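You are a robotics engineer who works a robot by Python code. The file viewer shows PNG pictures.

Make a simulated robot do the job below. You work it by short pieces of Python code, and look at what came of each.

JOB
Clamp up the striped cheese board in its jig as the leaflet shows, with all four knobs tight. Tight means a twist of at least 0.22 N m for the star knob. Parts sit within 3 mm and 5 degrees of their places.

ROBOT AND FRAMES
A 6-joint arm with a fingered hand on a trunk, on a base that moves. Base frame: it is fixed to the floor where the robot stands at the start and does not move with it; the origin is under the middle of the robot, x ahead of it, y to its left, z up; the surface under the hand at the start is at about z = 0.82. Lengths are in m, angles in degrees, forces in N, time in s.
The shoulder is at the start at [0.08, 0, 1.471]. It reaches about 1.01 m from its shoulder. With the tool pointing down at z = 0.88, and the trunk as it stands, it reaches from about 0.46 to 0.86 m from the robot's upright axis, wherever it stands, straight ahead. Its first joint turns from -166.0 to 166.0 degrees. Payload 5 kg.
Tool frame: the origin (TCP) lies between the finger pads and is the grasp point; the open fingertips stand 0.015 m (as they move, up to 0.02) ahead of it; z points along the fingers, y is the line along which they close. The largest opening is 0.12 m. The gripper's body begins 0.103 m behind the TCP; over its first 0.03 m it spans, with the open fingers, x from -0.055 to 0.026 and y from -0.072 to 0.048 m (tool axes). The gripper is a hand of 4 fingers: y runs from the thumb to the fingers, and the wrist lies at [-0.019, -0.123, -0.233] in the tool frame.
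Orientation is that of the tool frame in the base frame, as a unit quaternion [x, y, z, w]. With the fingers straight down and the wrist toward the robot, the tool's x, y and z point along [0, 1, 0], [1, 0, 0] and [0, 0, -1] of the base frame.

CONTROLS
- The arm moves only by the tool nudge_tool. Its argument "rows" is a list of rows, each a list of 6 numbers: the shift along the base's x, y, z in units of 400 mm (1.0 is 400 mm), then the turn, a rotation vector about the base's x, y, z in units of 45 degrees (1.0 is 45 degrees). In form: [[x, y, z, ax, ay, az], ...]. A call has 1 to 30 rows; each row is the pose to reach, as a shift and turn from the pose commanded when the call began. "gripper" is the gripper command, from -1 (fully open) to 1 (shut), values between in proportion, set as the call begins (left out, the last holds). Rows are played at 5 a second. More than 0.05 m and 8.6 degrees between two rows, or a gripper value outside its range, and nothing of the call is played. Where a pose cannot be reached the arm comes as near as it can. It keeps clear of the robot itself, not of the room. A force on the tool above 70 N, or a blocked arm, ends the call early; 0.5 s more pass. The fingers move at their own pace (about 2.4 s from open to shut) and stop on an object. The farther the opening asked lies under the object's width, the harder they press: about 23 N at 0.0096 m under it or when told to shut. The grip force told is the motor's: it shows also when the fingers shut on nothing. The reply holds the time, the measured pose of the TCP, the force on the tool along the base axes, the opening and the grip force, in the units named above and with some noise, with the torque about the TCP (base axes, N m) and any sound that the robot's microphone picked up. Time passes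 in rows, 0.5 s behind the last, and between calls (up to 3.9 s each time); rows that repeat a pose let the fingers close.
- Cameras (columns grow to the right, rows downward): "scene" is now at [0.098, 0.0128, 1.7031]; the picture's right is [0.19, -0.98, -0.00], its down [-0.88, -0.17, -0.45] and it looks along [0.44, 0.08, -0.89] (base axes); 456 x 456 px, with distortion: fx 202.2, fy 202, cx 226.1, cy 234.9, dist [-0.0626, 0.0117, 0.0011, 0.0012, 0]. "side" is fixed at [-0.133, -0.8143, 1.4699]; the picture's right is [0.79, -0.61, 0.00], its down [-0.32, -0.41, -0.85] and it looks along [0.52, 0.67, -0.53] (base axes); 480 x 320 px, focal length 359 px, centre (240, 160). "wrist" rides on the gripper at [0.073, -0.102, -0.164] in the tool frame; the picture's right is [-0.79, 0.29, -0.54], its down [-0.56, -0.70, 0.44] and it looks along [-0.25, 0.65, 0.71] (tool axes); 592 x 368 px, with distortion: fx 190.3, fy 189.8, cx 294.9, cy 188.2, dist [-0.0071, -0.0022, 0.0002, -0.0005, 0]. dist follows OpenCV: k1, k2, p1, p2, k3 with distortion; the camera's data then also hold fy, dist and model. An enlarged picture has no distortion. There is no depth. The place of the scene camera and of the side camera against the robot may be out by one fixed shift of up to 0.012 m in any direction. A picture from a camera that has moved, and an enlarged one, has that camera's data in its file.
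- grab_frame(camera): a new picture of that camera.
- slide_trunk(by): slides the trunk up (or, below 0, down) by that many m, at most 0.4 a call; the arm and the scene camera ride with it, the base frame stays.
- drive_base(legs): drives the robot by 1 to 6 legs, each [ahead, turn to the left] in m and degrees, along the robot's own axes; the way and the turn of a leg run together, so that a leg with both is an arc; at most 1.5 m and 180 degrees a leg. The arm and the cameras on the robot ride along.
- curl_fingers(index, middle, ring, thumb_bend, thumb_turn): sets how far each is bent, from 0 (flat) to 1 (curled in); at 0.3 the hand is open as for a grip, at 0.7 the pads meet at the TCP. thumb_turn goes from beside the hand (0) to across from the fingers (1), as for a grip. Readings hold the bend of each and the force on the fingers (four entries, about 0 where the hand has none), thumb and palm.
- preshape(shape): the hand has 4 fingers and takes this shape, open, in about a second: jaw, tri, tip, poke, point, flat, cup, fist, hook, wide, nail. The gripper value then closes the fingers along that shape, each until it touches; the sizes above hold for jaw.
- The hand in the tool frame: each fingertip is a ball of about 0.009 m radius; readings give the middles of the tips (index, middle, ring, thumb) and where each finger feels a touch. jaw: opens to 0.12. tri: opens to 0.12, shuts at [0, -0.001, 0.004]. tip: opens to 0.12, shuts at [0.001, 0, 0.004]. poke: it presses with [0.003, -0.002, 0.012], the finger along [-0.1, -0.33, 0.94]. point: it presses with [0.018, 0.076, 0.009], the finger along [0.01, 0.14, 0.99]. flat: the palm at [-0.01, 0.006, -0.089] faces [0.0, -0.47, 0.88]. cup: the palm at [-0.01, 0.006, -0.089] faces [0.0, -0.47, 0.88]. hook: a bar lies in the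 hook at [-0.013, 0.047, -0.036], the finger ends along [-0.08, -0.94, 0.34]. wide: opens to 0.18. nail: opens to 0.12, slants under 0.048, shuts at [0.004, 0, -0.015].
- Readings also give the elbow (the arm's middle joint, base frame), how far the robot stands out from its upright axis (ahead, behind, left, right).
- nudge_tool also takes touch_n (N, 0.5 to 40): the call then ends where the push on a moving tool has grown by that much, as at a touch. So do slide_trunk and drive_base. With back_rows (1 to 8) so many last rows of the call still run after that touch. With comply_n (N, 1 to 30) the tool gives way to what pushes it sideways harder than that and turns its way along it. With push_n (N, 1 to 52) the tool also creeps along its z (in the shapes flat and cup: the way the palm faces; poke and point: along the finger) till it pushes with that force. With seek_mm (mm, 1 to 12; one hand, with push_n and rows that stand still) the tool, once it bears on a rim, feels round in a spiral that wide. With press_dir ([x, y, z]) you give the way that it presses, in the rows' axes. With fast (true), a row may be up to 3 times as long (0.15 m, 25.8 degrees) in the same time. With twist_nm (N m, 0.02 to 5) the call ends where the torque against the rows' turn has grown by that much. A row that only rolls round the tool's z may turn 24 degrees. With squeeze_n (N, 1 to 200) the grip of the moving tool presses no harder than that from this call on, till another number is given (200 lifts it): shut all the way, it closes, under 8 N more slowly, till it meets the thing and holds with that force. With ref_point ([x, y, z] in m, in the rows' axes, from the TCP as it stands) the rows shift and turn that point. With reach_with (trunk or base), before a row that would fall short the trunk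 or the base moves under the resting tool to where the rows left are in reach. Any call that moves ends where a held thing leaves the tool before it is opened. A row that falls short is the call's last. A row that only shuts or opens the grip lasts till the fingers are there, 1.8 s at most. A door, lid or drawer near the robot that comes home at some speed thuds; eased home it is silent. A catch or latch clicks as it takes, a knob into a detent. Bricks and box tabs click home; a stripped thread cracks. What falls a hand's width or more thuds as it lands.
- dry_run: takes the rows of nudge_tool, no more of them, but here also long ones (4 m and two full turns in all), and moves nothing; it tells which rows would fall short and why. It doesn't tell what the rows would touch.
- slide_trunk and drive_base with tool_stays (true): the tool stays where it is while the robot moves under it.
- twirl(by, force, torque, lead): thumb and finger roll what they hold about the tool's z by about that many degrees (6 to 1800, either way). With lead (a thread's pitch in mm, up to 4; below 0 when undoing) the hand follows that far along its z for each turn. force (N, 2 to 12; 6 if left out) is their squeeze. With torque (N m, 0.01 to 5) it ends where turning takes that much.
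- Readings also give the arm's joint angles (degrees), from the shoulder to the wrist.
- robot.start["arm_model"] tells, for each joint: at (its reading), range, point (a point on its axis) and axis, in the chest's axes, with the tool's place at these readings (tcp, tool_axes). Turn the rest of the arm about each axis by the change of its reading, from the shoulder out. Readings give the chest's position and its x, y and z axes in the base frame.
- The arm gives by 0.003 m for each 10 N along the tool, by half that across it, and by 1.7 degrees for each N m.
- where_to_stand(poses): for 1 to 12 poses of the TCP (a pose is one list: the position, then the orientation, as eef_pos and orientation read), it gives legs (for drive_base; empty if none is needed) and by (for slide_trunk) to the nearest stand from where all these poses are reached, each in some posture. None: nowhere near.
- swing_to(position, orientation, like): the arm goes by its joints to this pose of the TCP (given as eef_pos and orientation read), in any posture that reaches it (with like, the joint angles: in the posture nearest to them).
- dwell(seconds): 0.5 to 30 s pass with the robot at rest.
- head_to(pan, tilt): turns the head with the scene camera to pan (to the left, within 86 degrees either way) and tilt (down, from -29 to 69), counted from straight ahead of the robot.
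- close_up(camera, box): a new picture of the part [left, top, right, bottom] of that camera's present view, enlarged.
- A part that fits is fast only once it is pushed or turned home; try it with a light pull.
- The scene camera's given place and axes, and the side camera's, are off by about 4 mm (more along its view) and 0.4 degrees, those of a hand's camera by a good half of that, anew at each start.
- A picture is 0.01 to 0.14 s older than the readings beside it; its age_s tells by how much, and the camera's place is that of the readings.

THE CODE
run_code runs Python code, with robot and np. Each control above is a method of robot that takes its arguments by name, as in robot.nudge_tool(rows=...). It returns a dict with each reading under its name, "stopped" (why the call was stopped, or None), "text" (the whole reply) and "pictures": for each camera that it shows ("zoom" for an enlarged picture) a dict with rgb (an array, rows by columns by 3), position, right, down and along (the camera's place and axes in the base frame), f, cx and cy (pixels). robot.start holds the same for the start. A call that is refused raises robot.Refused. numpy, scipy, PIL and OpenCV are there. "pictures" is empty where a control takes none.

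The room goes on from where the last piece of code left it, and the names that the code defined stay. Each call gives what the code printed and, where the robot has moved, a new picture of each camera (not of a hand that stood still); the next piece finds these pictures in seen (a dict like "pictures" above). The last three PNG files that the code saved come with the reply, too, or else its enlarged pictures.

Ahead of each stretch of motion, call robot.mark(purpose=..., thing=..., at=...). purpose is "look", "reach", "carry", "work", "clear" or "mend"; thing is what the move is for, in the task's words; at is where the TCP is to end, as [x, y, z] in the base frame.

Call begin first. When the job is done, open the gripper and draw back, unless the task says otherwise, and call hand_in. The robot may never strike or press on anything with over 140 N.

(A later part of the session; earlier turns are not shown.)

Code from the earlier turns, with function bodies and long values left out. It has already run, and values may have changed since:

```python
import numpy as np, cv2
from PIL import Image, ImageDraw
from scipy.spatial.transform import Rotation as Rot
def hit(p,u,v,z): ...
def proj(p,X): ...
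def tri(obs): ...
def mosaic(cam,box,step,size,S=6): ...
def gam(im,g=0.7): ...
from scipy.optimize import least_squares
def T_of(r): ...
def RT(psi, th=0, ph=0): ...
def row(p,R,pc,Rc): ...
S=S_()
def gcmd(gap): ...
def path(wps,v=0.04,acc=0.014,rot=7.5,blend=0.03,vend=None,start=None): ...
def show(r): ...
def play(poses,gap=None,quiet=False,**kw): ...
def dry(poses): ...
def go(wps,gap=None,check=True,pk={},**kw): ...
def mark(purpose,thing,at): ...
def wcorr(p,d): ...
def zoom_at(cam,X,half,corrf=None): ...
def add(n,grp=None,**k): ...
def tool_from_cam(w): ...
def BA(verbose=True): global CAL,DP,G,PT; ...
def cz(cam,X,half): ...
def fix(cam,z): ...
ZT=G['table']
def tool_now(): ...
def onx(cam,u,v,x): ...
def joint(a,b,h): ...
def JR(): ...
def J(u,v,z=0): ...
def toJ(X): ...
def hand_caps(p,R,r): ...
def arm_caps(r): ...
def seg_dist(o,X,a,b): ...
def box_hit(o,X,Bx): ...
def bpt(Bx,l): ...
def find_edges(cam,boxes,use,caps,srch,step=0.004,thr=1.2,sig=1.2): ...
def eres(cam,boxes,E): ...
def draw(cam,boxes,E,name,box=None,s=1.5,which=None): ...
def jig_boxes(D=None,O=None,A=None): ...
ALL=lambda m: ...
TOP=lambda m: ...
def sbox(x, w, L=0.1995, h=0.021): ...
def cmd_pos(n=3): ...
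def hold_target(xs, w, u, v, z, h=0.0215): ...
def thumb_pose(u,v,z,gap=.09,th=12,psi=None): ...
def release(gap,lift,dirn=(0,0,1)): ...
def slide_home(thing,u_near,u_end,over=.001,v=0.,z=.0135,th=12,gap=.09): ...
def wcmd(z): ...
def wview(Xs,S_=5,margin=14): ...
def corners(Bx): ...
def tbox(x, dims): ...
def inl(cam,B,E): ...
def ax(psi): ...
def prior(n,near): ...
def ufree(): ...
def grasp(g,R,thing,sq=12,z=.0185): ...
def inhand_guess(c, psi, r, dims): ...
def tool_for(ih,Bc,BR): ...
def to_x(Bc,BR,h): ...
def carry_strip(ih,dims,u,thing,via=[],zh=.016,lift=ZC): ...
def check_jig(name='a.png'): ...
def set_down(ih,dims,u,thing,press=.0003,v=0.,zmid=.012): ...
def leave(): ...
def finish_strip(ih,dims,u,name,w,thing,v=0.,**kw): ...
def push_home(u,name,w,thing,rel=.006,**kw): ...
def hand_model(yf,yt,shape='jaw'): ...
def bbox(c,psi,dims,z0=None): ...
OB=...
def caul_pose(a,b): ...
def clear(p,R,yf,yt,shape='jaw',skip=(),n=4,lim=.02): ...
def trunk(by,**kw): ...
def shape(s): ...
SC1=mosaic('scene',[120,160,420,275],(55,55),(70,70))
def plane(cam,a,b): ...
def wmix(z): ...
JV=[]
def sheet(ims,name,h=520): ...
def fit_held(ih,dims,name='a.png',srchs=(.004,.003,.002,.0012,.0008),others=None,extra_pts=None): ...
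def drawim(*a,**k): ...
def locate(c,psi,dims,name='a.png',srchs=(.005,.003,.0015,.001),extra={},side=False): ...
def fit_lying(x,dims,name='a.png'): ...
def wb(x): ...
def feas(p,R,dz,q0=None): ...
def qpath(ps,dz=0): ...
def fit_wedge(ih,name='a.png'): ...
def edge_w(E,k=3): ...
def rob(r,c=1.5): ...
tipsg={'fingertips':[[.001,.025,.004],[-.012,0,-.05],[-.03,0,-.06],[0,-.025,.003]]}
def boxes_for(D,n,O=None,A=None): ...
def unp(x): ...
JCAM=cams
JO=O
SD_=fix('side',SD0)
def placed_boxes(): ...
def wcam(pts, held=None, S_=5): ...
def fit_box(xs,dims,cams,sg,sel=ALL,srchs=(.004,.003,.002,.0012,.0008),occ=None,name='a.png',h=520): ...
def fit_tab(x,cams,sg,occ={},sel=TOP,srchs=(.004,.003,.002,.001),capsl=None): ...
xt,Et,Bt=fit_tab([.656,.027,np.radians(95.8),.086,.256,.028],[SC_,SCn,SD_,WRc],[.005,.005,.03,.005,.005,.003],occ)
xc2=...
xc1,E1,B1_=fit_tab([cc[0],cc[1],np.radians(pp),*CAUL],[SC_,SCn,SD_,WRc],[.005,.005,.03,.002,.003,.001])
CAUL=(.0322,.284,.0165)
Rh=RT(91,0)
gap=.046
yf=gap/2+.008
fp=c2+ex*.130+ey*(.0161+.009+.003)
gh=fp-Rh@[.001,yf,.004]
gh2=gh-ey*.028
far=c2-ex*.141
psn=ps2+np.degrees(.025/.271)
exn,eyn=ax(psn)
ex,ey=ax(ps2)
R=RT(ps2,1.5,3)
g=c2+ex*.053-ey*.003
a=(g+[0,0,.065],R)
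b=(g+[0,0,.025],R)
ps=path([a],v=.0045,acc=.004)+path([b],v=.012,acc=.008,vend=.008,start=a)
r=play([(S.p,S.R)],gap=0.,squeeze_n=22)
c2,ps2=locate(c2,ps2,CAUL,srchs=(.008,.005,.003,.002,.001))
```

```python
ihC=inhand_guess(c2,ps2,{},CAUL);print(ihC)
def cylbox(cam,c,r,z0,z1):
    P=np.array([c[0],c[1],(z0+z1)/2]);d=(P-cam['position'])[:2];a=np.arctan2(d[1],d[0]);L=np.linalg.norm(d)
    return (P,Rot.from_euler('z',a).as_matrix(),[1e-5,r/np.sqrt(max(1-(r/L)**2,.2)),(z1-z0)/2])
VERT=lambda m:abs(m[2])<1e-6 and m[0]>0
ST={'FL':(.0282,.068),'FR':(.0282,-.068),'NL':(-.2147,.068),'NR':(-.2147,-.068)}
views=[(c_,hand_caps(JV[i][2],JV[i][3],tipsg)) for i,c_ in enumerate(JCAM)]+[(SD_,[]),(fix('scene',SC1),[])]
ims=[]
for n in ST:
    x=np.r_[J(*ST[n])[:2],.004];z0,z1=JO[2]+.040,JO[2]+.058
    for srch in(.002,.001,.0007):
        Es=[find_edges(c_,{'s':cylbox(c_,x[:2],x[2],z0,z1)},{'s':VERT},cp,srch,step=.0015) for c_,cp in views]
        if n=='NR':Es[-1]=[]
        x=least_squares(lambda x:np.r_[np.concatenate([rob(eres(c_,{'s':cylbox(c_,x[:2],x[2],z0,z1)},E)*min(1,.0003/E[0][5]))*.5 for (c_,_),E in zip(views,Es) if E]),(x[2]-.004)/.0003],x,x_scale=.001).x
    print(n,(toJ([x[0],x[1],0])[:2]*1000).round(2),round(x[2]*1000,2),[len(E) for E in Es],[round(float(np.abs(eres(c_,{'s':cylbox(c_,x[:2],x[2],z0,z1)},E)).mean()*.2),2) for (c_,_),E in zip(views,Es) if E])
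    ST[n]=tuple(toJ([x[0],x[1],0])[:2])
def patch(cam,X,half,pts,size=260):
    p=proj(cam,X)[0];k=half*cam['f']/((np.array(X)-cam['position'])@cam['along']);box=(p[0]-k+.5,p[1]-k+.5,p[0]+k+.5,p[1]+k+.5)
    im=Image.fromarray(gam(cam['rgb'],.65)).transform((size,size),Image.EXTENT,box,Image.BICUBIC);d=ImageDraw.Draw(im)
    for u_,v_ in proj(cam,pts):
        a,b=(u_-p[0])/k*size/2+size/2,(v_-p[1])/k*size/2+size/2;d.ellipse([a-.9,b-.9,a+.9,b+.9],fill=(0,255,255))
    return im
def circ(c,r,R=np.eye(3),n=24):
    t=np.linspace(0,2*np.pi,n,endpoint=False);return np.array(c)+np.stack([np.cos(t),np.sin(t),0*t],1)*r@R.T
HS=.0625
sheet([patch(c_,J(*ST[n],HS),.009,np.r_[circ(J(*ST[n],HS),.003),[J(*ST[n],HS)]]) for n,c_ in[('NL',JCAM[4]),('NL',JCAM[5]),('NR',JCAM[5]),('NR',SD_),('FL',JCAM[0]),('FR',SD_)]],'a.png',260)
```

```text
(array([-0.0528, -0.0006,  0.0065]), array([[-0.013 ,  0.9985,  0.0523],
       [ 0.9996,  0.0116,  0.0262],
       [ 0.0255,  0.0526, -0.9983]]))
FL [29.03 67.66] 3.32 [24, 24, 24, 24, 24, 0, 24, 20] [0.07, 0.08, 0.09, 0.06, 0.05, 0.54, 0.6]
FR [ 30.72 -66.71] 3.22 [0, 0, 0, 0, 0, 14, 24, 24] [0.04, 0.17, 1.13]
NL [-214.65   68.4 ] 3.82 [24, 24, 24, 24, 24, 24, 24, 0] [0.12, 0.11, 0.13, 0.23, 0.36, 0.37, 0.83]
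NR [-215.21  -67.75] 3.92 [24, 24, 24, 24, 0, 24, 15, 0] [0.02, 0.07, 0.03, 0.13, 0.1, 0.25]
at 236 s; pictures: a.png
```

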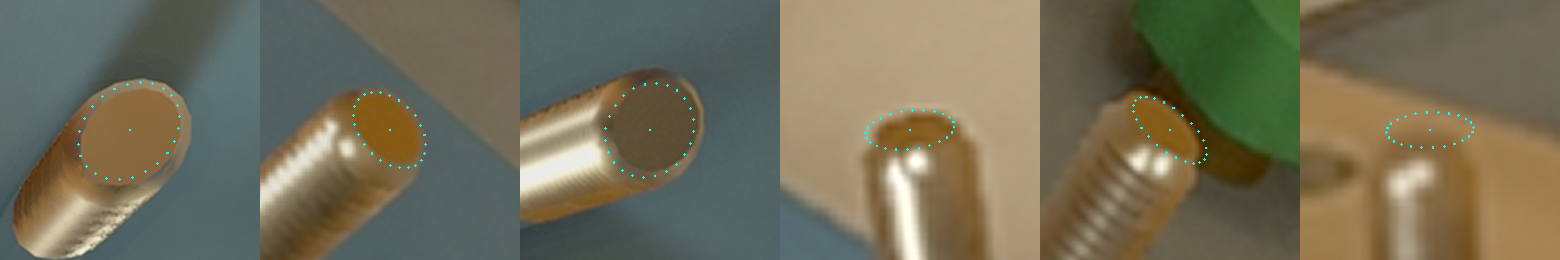

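```python
ST={'FL':(.0286,.0682),'FR':(.0286,-.0678),'NL':(-.2149,.0682),'NR':(-.2150,-.0678)};HS=.0623;UC=-.0932
RC=JR()@Rot.from_euler('z',90,degrees=True).as_matrix()
p,R=tool_for(ihC,J(UC,.0682,HS+.016+CAUL[2]/2),RC);print(p,R[:,1])
mark('carry','left caul',p-[0,0,.056])
r=go([(S.p+[0,0,.11],),([.43,.13,.952],R),(p+[0,0,.012],),(p,)],pk=dict(blend=.03,vend=.006,v=.032,acc=.010));print(r['fingertips'])
OB.pop('C2')
def fit_caul(ih,name='a.png',srchs=(.006,.004,.003,.002,.0012,.0008)):
    d=(CAUL[1],CAUL[0],CAUL[2]);Rz=Rot.from_euler('z',-90,degrees=True).as_matrix()
    xs=to_x(S.p+S.R@ih[0],S.R@ih[1]@Rz,d[2]);Bx=sbox(xs,*d);big=(Bx[0],Bx[1],np.array(Bx[2])+.004)
    cw=wcam(np.r_[corners(Bx),[J(-.235,.12,.02),J(-.2,-.05,.02),J(.03,0,.02)]],dict(held=big))
    cs=fix('side',mosaic('side',[105,90,220,160],(65,42),(78,52)))
    x=fit_box(xs,d,[cw,cs],[.004,.004,.004,.04,.05,.04],srchs=srchs,name=name,h=560)
    Bx=sbox(x,*d)
    for s_ in(-1,1):
        hb=Bx[0]+Bx[1]@[s_*.1218,0,-d[2]/2];print('hole',(toJ(hb)*1000).round(1))
    return (S.R.T@(Bx[0]-S.p),S.R.T@Bx[1]@Rz.T),x,cw,cs
ihC,xs,cw,cs=fit_caul(ihC);tool_now()
```

```text
[0.3647 0.3675 0.9342] [-0.1122  0.9933  0.0262]
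Traceback (most recent call last):
  File "code84", line 6, in <module>
    r=go([(S.p+[0,0,.11],),([.43,.13,.952],R),(p+[0,0,.012],),(p,)],pk=dict(blend=.03,vend=.006,v=.032,acc=.010));print(r['fingertips'])
  File "code18", line 50, in go
    if 'every row' not in t: raise RuntimeError(t)
                             ^^^^^^^^^^^^^^^^^^^^^
RuntimeError: would fall short: row 6, 7, 8, 9, 10, 11 (row 6: joint 5 at its end (1 is at the shoulder); short by 0.016 m and 0.0 degrees; another posture of the arm reaches the last pose; with reach_with the robot looks for a place from which the rows are in reach)
at 236 s; pictures: scene, wrist, side
```

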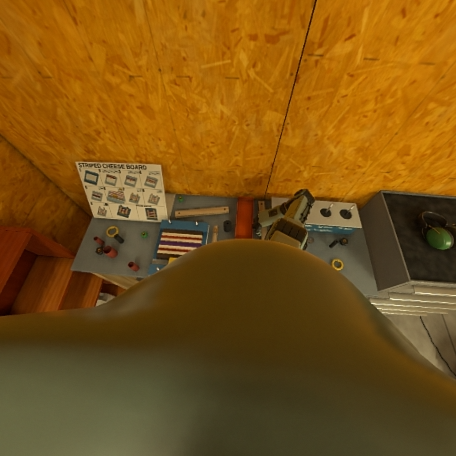

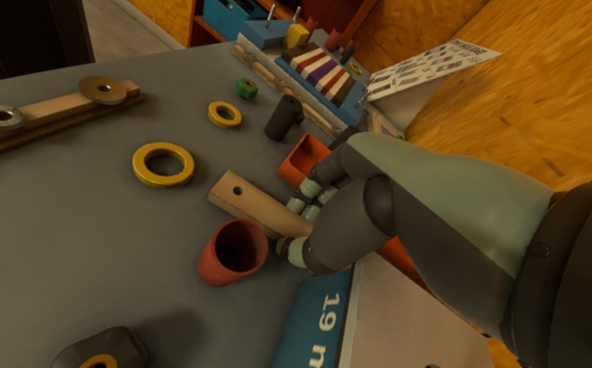

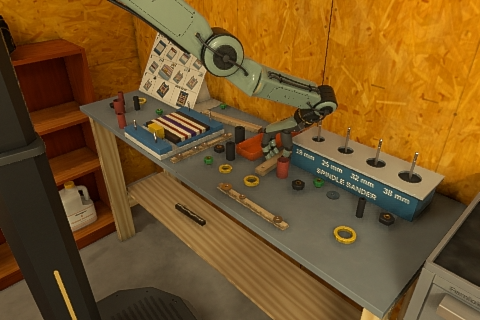

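```python
wps=[(S.p+[0,0,.082],RT(ps2-1,1.5,1)),([.43,.12,.938],RT(94,1.5,1)),(p+[0,-.01,.008],R),(p,)]
pk=dict(blend=.022,vend=.006,v=.032,acc=.010)
ps=path(wps,**pk);print(qpath(ps)[:,5].round(0),[round(q[0][2],3) for q in ps])
r=go(wps,pk=pk);print(r['fingertips'])
OB.pop('C2')
def fit_caul(ih,name='a.png',srchs=(.006,.004,.003,.002,.0012,.0008)):
    d=(CAUL[1],CAUL[0],CAUL[2]);Rz=Rot.from_euler('z',-90,degrees=True).as_matrix()
    xs=to_x(S.p+S.R@ih[0],S.R@ih[1]@Rz,d[2]);Bx=sbox(xs,*d);big=(Bx[0],Bx[1],np.array(Bx[2])+.004)
    cw=wcam(np.r_[corners(Bx),[J(-.235,.12,.02),J(-.2,-.05,.02),J(.03,0,.02)]],dict(held=big))
    cs=fix('side',mosaic('side',[105,90,220,160],(65,42),(78,52)))
    x=fit_box(xs,d,[cw,cs],[.004,.004,.004,.04,.05,.04],srchs=srchs,name=name,h=560)
    Bx=sbox(x,*d)
    for s_ in(-1,1):
        hb=Bx[0]+Bx[1]@[s_*.1218,0,-d[2]/2];print('hole',(toJ(hb)*1000).round(1))
    return (S.R.T@(Bx[0]-S.p),S.R.T@Bx[1]@Rz.T),x,cw,cs
ihC,xs,cw,cs=fit_caul(ihC);tool_now()
```

```text
[ -96. -101. -106. -110. -112. -112. -113. -112. -112. -110. -109. -107. -104. -102.  -99.  -97.  -94.  -92.  -90.  -89.  -88.  -87.] [np.float64(0.849), np.float64(0.869), np.float64(0.899), np.float64(0.919), np.float64(0.924), np.float64(0.926), np.float64(0.928), np.float64(0.93), np.float64(0.932), np.float64(0.934), np.float64(0.936), np.float64(0.938), np.float64(0.939), np.float64(0.939), np.float64(0.94), np.float64(0.94), np.float64(0.941), np.float64(0.941), np.float64(0.942), np.float64(0.94), np.float64(0.938), np.float64(0.934)]
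time=241.0 eef_pos=[0.3645, 0.3684, 0.9353] contact_force=[-0.5, -0.3, -0.1] wrist_torque=[-0.05, -0.04, -0.02] finger_gap=0.0262 grasp_force=22.1 finger forces=[11.3, 6.0, 3.1, 0.1, 19.7, 0.0] 
   extra {'touch': [[0.0074, 0.0166, 0.0032], [-0.0129, 0.0159, 0.0041], [-0.0352, 0.015, 0.0044], [-0.0003, -0.0153, 0.0039]], "joints allow a turn about the tool's z of": [140.0, -60.0]}
[[0.0069, 0.023, 0.005], [-0.0138, 0.0235, 0.0044], [-0.0346, 0.0204, 0.0004], [0.0005, -0.0216, 0.0026]]
cam [-0.2 -0.  -0.9 -0.4  0.9 -0.6] (286, 286)
u,v,z [-92.2  63.4  84.2] yaw,pitch,roll [-2.82 -3.75  0.71] [(141, 161), (64, 150)]
hole [-213.9   68.9   85.4]
hole [29.4 56.9 83.1]
cam-cmd [-0.6  1.   0.8] eef-cmd [-0.2  0.9  1.1] rot [-0.18 -0.09  0.42]
at 241 s; pictures: scene, wrist, side, a.png
```

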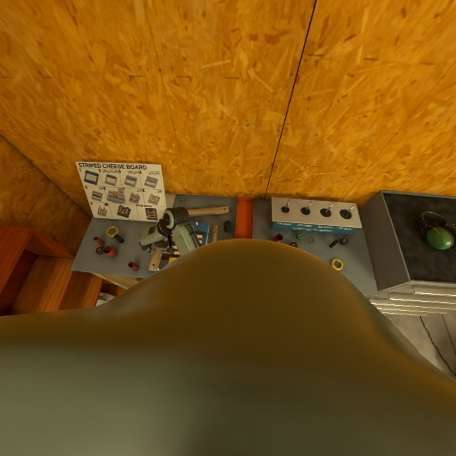

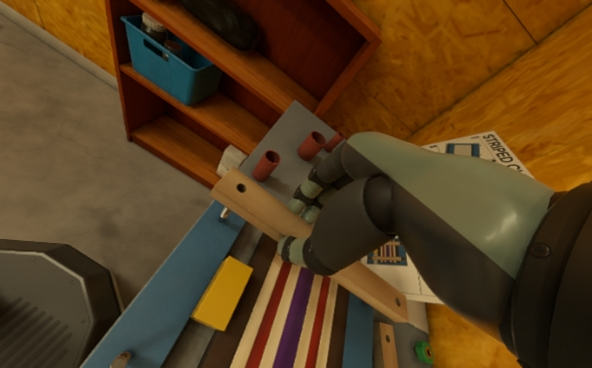

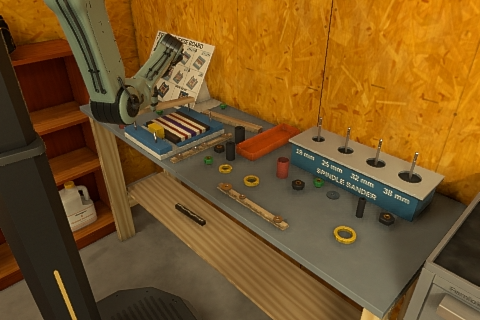

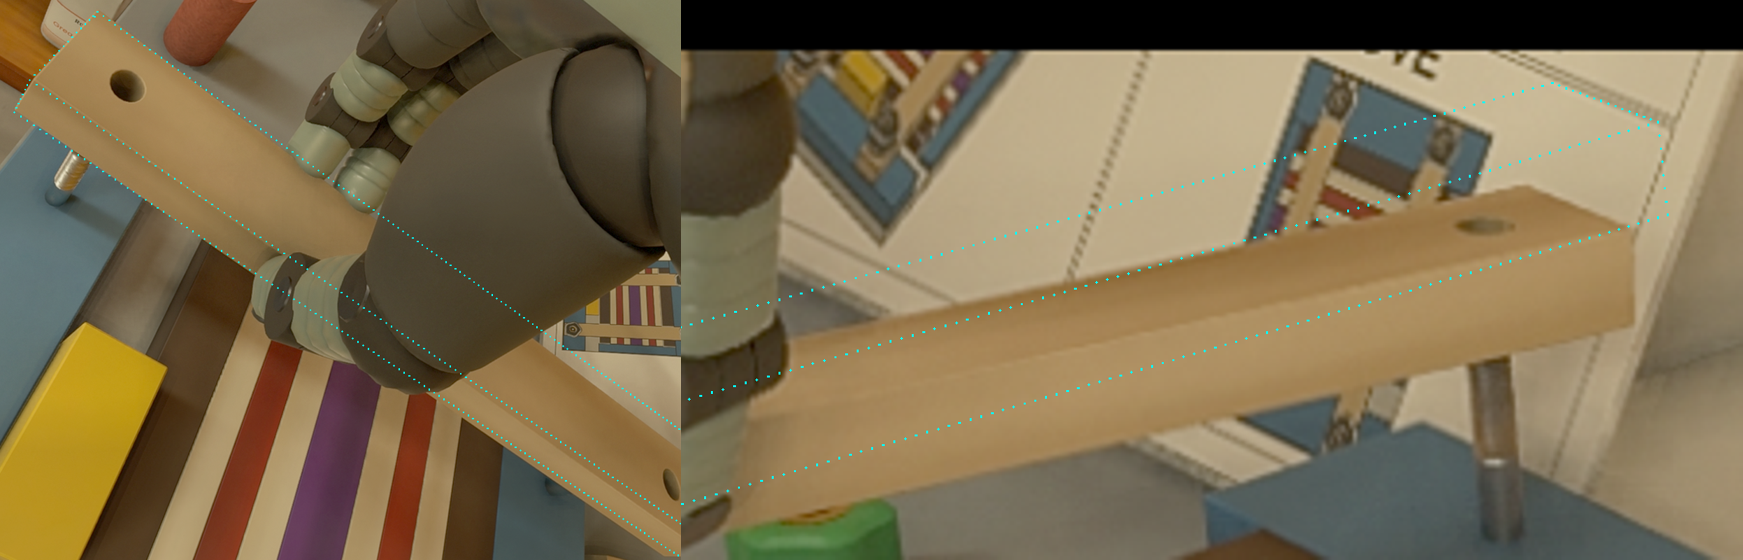

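```python
d=(CAUL[1],CAUL[0],CAUL[2])
for pitch,yaw in((4.5,0),(5.5,-1.5)):
    x=fit_box([-.093,.0665,.0755,np.radians(yaw),0,np.radians(pitch)],d,[cw,cs],[.004,.004,.006,.04,.05,.05],srchs=(.005,.004,.003,.002,.0012,.0008),name='a.png' if yaw else 'b.png',h=500)
```

```text
u,v,z [-93.1  67.9  73.9] yaw,pitch,roll [-1.16 -2.99  4.99] [(157, 198), (139, 268)]
u,v,z [-93.1  67.9  73.9] yaw,pitch,roll [-1.17 -2.99  4.99] [(157, 198), (139, 268)]
at 241 s; pictures: b.png, a.png
```

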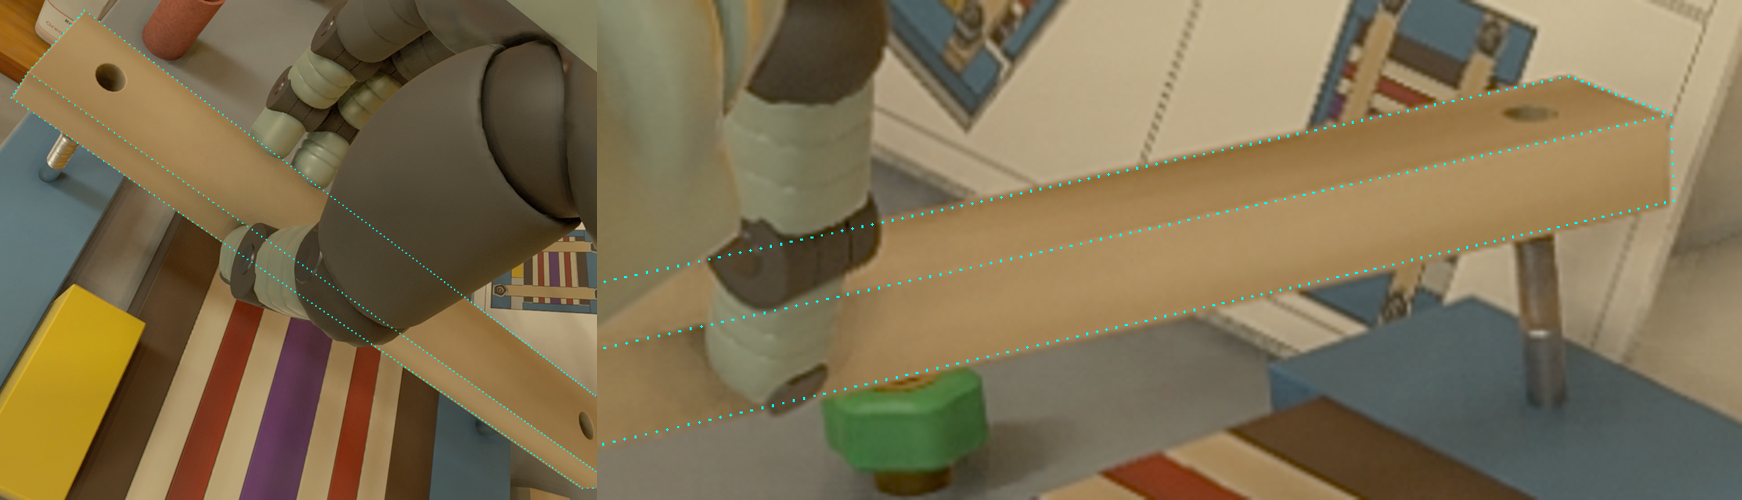

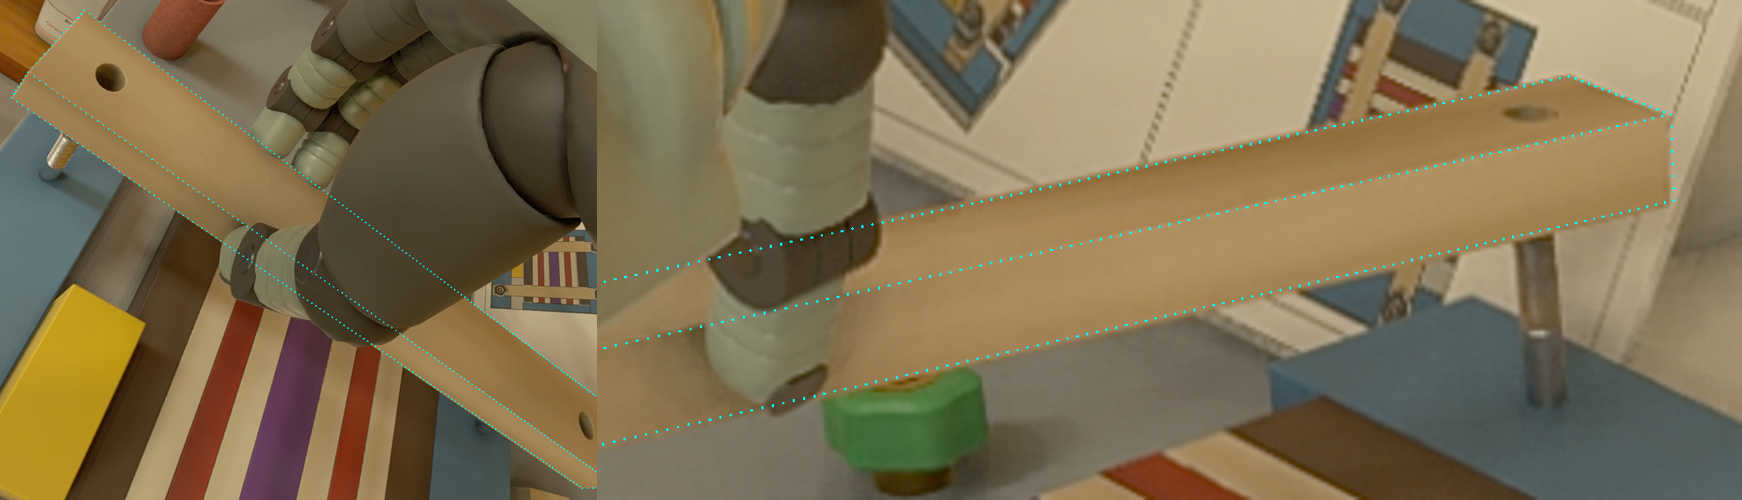

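```python
Rz=Rot.from_euler('z',-90,degrees=True).as_matrix()
def ih_from(x):
    Bx=sbox(x,*d);return (S.R.T@(Bx[0]-S.p),S.R.T@Bx[1]@Rz.T)
def caul_tool(ih,v,z,pitch=0.):
    Bx=sbox([UC,v,z,0,0,np.radians(pitch)],*d);return tool_for(ih,Bx[0],Bx[1]@Rz.T)
ihC=ih_from(x)
p1,R1=caul_tool(ihC,.0682,HS+.0075,.5)
up=(S.p+[0,0,.002],Rot.from_rotvec(JR()[:,1]*np.radians(-1.2)).as_matrix()@S.R)
r=play(path([up,(p1,R1)],v=.005,acc=.003,rot=1.6,blend=.002));print(r['fingertips'])
ihC,xs,cw,cs=fit_caul(ihC,srchs=(.004,.003,.002,.0012,.0008));tool_now()
def hole_patches(xs,name='b.png'):
    Bx=sbox(xs,*d);ims=[]
    for s_ in(-1,1):
        ht=Bx[0]+Bx[1]@[s_*.1218,0,d[2]/2]
        ims+=[patch(c_,ht,.012,np.r_[circ(ht,.005,Bx[1]),[ht]],300) for c_ in(cw,cs)]
    sheet(ims,name,300)
hole_patches(xs)
```

```text
time=242.5 eef_pos=[0.3644, 0.3656, 0.925] contact_force=[0.5, 0.5, -1.4] wrist_torque=[0.0, -0.02, 0.0] finger_gap=0.0265 grasp_force=22.0 finger forces=[11.9, 6.8, 2.9, 0.0, 20.8, 0.1] 
   extra {'touch': [[0.0089, 0.0153, 0.0037], [-0.0144, 0.0159, 0.0039], [-0.0359, 0.0153, 0.0041], [0.0001, -0.0151, 0.0043]], "joints allow a turn about the tool's z of": [150.0, -60.0]}
[[0.0082, 0.0216, 0.0052], [-0.0144, 0.0231, 0.0041], [-0.0358, 0.0212, 0.0007], [-0.0005, -0.0231, 0.0029]]
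cam [ 0.9  0.1 -0.5 -0.1 -0.1 -0.9] (290, 290)
u,v,z [-92.4  68.7  67.7] yaw,pitch,roll [1.79 0.13 2.12] [(211, 212), (136, 274)]
hole [-214.4   64.9   72.2]
hole [28.9 72.5 63.2]
cam-cmd [-0.4  0.3 -0.6] eef-cmd [ 0.6 -0.6 -0.9] rot [-0.02  0.05  0.6 ]
at 242 s; pictures: scene, wrist, side, a.png, b.png
```

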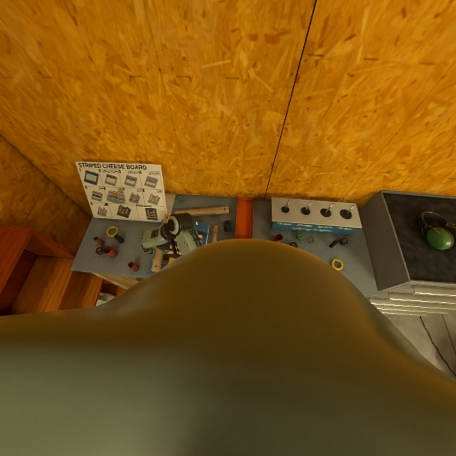

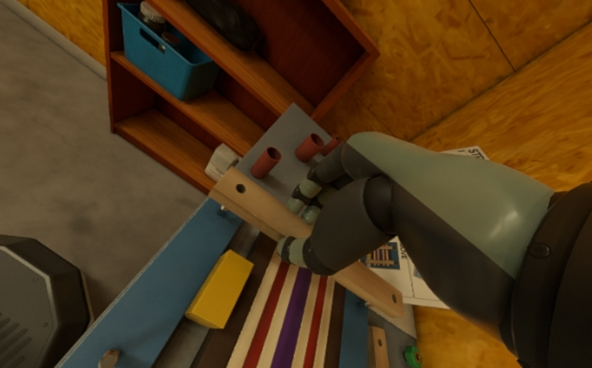

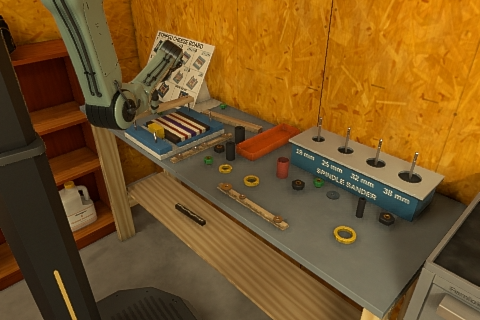

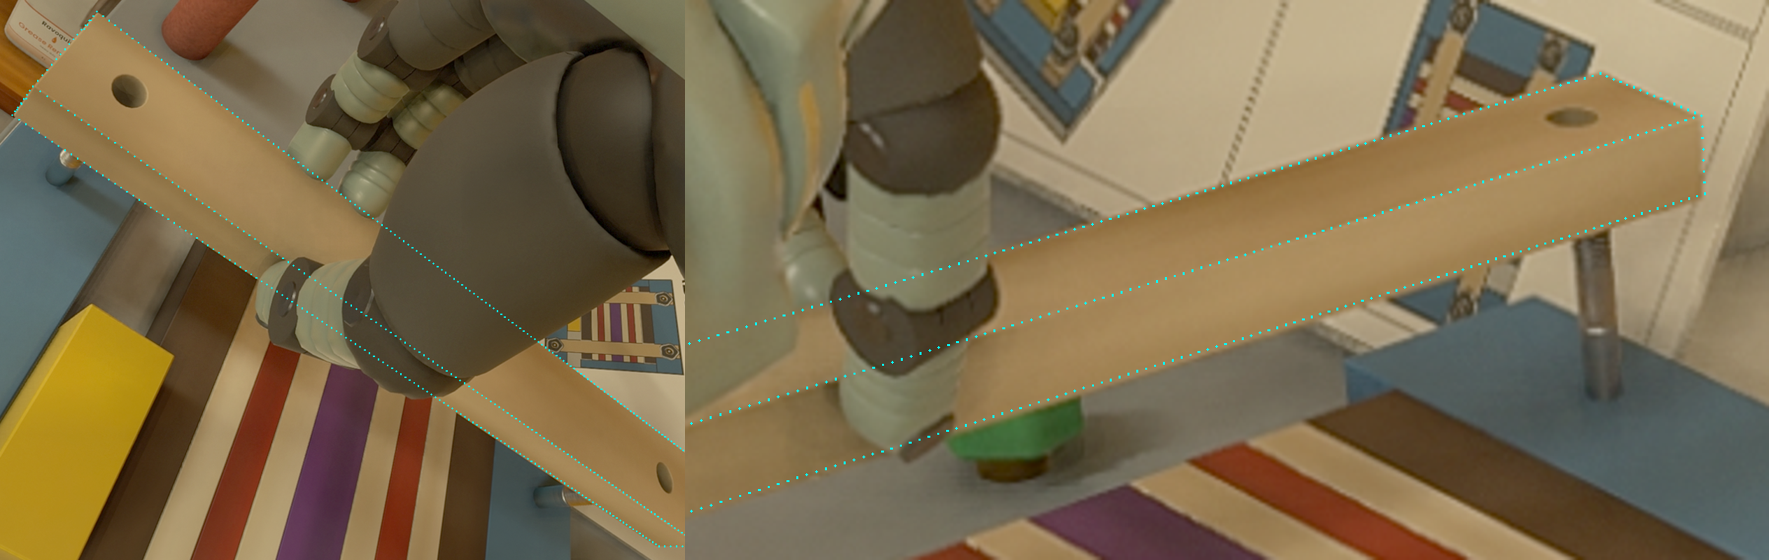

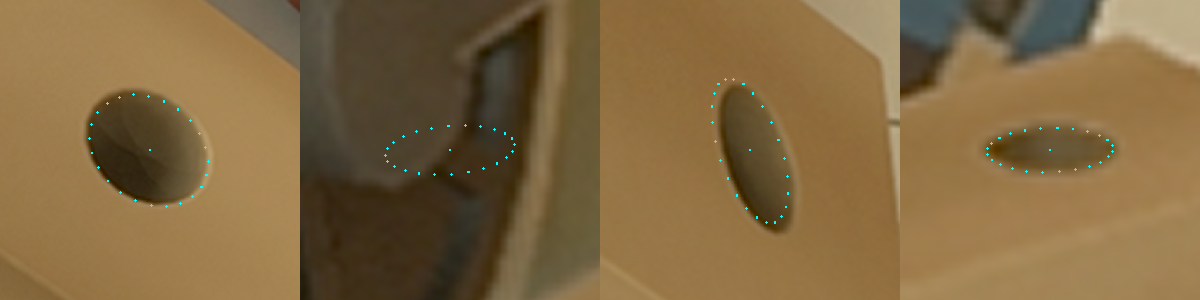

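```python
import inspect
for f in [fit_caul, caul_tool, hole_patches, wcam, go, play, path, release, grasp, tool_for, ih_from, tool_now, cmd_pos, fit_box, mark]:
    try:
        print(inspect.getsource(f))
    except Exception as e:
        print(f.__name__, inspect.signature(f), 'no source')
print(S.p, S.r['eef_pos'] if 'eef_pos' in S.r else S.r.keys())
print(S.r['text'])
```

```text
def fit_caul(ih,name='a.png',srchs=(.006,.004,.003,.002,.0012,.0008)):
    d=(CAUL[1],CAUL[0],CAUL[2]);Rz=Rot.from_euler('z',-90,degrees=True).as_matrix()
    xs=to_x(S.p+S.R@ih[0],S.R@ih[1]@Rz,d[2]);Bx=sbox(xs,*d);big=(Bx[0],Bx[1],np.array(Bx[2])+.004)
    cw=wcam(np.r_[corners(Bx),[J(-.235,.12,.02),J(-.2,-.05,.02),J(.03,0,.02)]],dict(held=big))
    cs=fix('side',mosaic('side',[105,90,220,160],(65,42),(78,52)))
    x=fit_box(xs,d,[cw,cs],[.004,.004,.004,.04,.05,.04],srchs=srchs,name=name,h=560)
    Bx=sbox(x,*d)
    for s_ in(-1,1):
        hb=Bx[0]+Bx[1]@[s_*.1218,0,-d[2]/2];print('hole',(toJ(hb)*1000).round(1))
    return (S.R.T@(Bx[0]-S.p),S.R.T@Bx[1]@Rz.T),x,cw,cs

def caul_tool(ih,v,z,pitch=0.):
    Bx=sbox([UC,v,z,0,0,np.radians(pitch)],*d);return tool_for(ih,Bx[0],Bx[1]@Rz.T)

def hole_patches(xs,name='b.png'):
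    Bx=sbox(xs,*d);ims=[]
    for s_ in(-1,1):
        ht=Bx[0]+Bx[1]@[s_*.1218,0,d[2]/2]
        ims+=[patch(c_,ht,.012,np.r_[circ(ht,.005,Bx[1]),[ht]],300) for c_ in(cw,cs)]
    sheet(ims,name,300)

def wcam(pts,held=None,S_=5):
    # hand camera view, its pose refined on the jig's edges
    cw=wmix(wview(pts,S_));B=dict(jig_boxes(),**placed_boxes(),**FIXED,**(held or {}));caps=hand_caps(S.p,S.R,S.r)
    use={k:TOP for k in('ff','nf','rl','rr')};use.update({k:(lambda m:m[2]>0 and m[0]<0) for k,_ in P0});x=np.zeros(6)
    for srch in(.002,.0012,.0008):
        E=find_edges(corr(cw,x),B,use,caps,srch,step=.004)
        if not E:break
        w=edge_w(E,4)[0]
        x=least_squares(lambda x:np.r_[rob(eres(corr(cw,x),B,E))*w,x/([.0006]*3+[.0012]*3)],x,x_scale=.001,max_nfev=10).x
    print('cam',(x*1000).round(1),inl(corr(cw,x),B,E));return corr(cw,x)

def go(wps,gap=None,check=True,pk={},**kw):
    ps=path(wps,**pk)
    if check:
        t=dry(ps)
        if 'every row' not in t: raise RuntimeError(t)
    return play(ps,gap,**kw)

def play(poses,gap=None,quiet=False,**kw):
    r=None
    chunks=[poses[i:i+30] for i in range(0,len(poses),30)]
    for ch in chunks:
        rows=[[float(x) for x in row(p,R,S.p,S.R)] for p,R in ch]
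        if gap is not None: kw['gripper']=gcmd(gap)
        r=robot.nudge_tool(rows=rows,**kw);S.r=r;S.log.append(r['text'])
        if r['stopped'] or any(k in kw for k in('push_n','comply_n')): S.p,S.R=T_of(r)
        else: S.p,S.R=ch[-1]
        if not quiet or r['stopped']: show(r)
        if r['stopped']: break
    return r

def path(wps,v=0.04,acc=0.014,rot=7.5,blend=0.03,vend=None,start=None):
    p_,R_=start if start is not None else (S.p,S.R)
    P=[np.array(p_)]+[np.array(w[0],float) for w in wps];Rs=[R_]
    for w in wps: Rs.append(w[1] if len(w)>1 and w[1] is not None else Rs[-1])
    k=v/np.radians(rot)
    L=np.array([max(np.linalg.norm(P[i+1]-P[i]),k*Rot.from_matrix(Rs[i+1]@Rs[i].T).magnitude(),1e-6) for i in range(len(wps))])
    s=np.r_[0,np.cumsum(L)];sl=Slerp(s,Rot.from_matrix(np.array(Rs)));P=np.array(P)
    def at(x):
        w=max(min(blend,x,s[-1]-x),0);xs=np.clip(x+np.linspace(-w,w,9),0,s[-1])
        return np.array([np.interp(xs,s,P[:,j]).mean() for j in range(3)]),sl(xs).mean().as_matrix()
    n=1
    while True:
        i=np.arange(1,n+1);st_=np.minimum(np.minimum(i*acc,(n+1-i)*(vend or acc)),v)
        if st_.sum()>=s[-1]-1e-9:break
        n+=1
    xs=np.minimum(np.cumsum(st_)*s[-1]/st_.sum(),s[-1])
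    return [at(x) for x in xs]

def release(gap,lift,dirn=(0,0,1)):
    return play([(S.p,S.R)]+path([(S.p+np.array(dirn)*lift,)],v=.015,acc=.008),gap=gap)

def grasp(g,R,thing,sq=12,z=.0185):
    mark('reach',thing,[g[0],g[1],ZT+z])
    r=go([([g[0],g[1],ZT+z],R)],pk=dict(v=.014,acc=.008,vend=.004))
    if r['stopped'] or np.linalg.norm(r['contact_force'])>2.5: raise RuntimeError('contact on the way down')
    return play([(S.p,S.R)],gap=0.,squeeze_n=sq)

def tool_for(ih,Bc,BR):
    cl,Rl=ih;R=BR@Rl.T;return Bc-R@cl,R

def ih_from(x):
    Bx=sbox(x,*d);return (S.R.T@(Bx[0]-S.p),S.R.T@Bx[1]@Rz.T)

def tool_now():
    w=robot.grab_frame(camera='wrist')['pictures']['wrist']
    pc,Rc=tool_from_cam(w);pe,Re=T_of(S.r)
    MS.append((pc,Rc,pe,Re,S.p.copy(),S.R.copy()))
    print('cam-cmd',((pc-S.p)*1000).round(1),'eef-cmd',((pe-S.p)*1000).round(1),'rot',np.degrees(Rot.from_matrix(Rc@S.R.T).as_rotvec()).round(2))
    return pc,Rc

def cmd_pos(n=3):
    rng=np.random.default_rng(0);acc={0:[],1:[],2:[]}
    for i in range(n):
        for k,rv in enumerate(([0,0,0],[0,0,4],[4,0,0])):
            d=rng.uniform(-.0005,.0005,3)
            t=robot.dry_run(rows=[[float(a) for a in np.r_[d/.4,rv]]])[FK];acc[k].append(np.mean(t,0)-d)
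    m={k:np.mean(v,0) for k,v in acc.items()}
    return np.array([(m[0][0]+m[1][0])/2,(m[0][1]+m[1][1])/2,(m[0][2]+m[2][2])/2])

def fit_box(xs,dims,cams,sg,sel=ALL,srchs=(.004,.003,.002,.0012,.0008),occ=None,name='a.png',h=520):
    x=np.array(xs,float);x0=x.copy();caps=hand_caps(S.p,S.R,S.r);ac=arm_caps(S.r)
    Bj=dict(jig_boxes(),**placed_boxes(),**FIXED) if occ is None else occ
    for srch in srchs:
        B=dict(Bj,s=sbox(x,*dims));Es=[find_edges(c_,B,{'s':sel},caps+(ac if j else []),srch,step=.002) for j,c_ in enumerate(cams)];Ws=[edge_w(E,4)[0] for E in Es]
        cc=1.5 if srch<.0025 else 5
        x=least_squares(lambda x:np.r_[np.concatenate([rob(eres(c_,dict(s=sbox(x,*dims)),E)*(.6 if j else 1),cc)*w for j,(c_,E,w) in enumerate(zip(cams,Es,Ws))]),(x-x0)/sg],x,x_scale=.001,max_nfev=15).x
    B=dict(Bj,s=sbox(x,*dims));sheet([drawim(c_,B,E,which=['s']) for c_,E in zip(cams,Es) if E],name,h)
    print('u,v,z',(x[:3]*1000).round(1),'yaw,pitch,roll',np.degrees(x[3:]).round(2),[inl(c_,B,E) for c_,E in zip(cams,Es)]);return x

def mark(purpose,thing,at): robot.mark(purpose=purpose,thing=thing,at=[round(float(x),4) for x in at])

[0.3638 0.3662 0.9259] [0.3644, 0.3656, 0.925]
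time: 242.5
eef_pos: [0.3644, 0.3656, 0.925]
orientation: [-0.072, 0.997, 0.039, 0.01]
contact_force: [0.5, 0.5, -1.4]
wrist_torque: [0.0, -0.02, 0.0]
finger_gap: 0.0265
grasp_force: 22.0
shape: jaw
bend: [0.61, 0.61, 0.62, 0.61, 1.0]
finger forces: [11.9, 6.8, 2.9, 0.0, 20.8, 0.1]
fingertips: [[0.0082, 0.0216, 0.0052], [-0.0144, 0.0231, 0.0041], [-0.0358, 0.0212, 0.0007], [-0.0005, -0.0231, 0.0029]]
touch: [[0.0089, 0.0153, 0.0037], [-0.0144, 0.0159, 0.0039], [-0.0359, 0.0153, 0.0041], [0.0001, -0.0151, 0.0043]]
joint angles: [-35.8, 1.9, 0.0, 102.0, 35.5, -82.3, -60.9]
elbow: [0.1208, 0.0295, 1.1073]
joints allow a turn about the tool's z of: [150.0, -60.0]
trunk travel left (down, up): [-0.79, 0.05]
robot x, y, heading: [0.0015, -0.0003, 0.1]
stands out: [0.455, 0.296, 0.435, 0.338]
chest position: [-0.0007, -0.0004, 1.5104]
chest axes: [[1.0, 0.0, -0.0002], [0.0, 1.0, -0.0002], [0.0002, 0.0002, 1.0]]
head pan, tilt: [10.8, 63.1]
at 242 s; pictures: none, as the robot has not moved
```

```python
ihC2,xs,cw,cs=fit_caul(ihC,srchs=(.003,.002,.0012,.0008));hole_patches(xs)
from PIL import Image
w=robot.grab_frame(camera='wrist')['pictures']['wrist'];s=robot.grab_frame(camera='side')['pictures']['side'];sc=robot.grab_frame(camera='scene')['pictures']['scene']
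sheet([w['rgb'],sc['rgb'],s['rgb']],'c.png',600)
print(ihC,ihC2)
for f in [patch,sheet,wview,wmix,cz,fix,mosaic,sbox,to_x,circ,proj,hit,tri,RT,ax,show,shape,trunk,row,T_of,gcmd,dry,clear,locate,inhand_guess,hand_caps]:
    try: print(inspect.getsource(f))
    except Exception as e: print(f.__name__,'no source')
```

```text
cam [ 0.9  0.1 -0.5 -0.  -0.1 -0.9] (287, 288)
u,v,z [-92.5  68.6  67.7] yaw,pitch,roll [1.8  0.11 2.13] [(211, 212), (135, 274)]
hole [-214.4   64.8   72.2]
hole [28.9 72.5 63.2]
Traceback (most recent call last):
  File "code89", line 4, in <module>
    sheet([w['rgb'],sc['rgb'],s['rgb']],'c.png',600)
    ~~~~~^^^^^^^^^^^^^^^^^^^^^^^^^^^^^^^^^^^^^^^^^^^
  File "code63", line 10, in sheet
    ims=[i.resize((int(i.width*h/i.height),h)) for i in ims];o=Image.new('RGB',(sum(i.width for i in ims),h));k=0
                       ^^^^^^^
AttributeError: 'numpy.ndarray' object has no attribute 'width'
at 242 s; pictures: a.png, b.png
```

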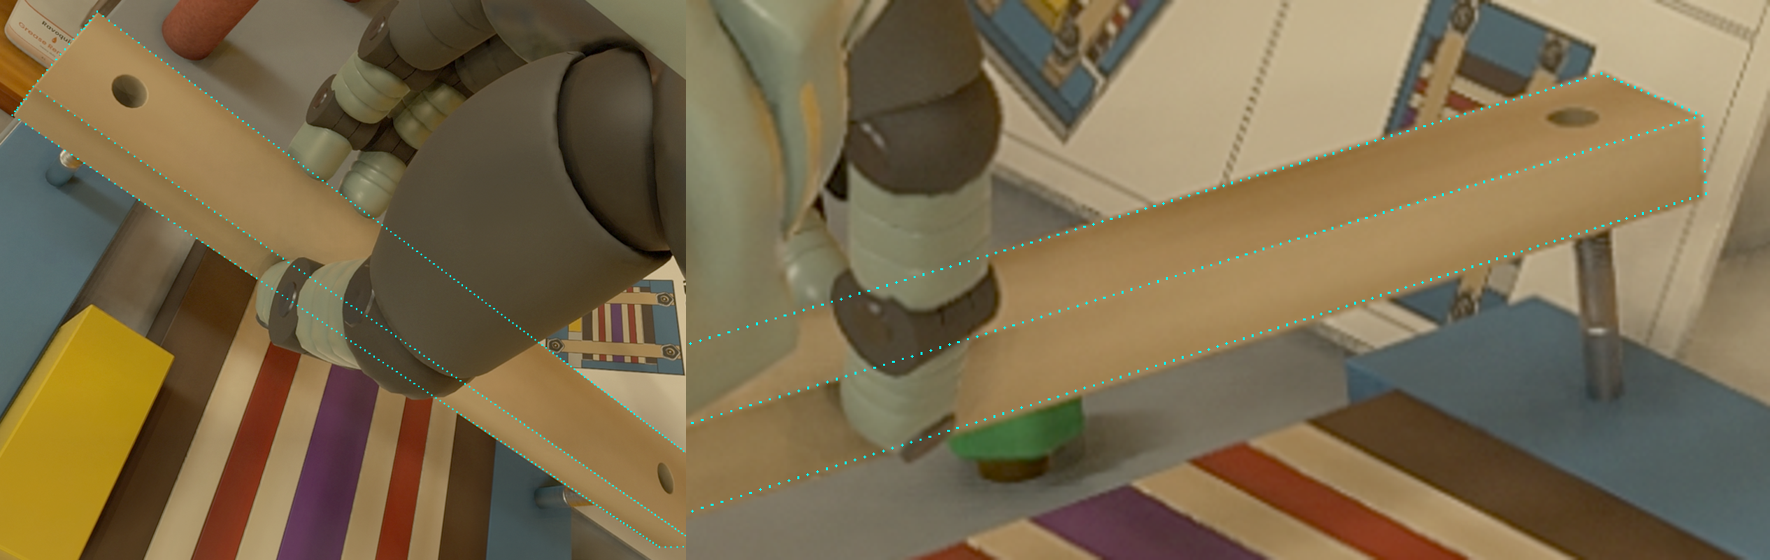

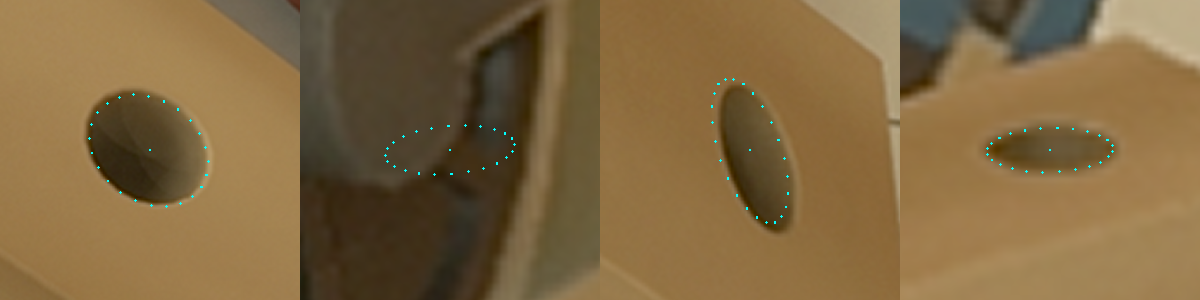

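```python
ihC=ihC2
p,R=caul_tool(ihC,.0682,.0682,2.1)
print(p,(p-S.p)*1000,np.degrees(Rot.from_matrix(R@S.R.T).as_rotvec()))
mark('carry','caul',p)
r=go([(p,R)],pk=dict(v=.004,acc=.003))
print(r['touch'],r['bend'])
ihC,xs,cw,cs=fit_caul(ihC,srchs=(.004,.003,.002,.0012,.0008));hole_patches(xs)
```

```text
[0.3629 0.3674 0.9264] [-0.91    1.1945  0.4921] [-0.177  -0.0449 -1.7916]
time=243.1 eef_pos=[0.3629, 0.3678, 0.9254] contact_force=[0.4, 0.2, -1.1] wrist_torque=[0.01, 0.08, 0.03] finger_gap=0.0263 grasp_force=21.0 finger forces=[11.2, 6.7, 2.5, 0.0, 19.9, 0.0] 
   extra {'touch': [[0.0078, 0.0158, 0.0037], [-0.0145, 0.0146, 0.0042], [-0.0361, 0.0167, 0.0052], [-0.001, -0.0158, 0.004]], "joints allow a turn about the tool's z of": [150.0, -70.0]}
[[0.0078, 0.0158, 0.0037], [-0.0145, 0.0146, 0.0042], [-0.0361, 0.0167, 0.0052], [-0.001, -0.0158, 0.004]] [0.61, 0.61, 0.62, 0.61, 1.0]
cam [ 0.8  0.1 -0.4 -0.4 -0.4 -0.3] (282, 282)
u,v,z [-93.2  69.4  66.8] yaw,pitch,roll [0.19 0.49 2.75] [(214, 222), (140, 271)]
hole [-215.3   69.1   72.7]
hole [28.1 69.9 61. ]
at 243 s; pictures: scene, wrist, side, a.png, b.png
```

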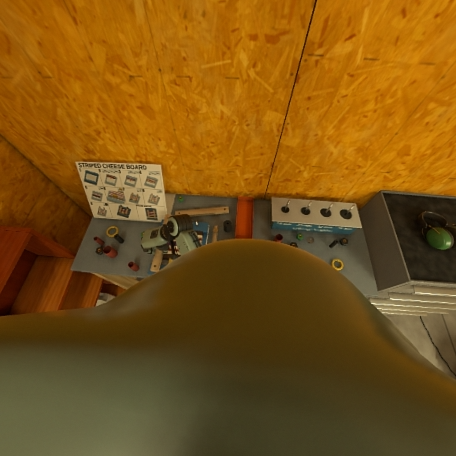

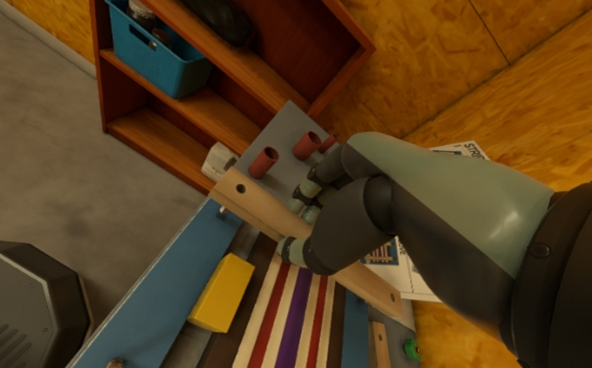

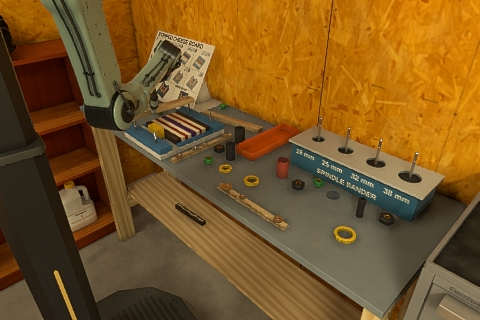

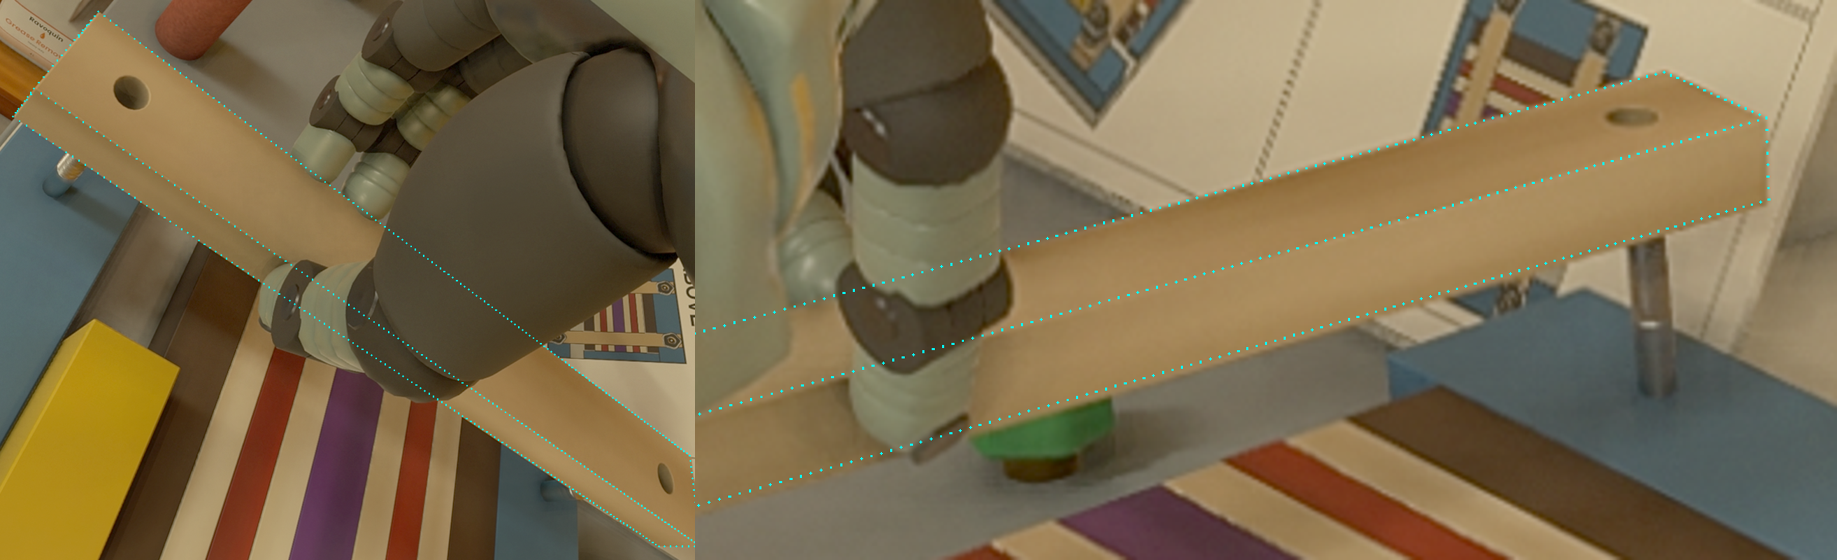

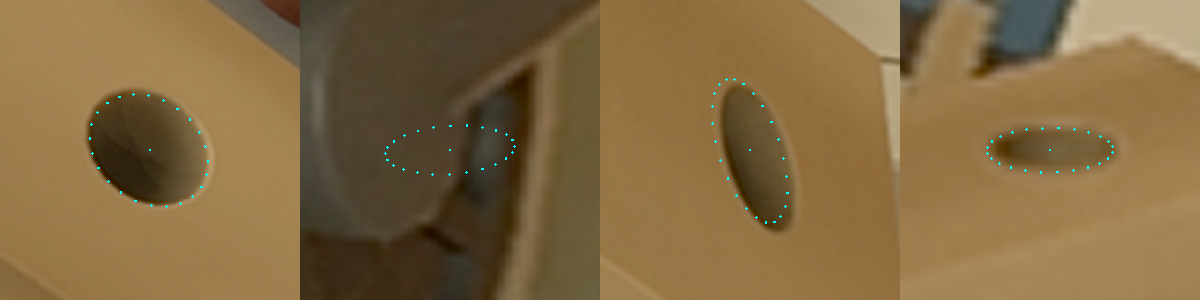

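```python
w1=caul_tool(ihC,.0682,.0660,2.6);w2=caul_tool(ihC,.0682,.060,1.2);w3=caul_tool(ihC,.0682,.052,0.3)
mark('carry','caul',w3[0])
r=go([w1,w2,w3],pk=dict(v=.003,acc=.002,blend=.001),touch_n=4)
print(r['touch'],r['bend'])
if r['stopped']: S.p=cmd_pos()
ihC,xs,cw,cs=fit_caul(ihC,srchs=(.004,.003,.002,.0012,.0008));hole_patches(xs)
```

```text
time=244.9 eef_pos=[0.3637, 0.3668, 0.909] contact_force=[-0.1, 0.4, -0.7] wrist_torque=[0.0, 0.01, 0.11] finger_gap=0.0263 grasp_force=21.6 finger forces=[11.1, 6.9, 2.5, 0.0, 19.2, 0.0] 
   extra {'touch': [[0.0079, 0.0159, 0.0045], [-0.0139, 0.0159, 0.0031], [-0.0356, 0.0163, 0.005], [-0.0001, -0.0153, 0.004]], "joints allow a turn about the tool's z of": [150.0, -70.0]}
[[0.0079, 0.0159, 0.0045], [-0.0139, 0.0159, 0.0031], [-0.0356, 0.0163, 0.005], [-0.0001, -0.0153, 0.004]] [0.61, 0.61, 0.63, 0.61, 1.0]
cam [ 0.5  0.1 -1.3 -0.3  0.8 -0.9] (261, 261)
u,v,z [-95.3  67.3  50.9] yaw,pitch,roll [-0.22  0.15  0.88] [(232, 234), (153, 288)]
hole [-217.2   67.8   52.8]
hole [26.4 66.9 49.1]
at 245 s; pictures: scene, wrist, side, a.png, b.png
```

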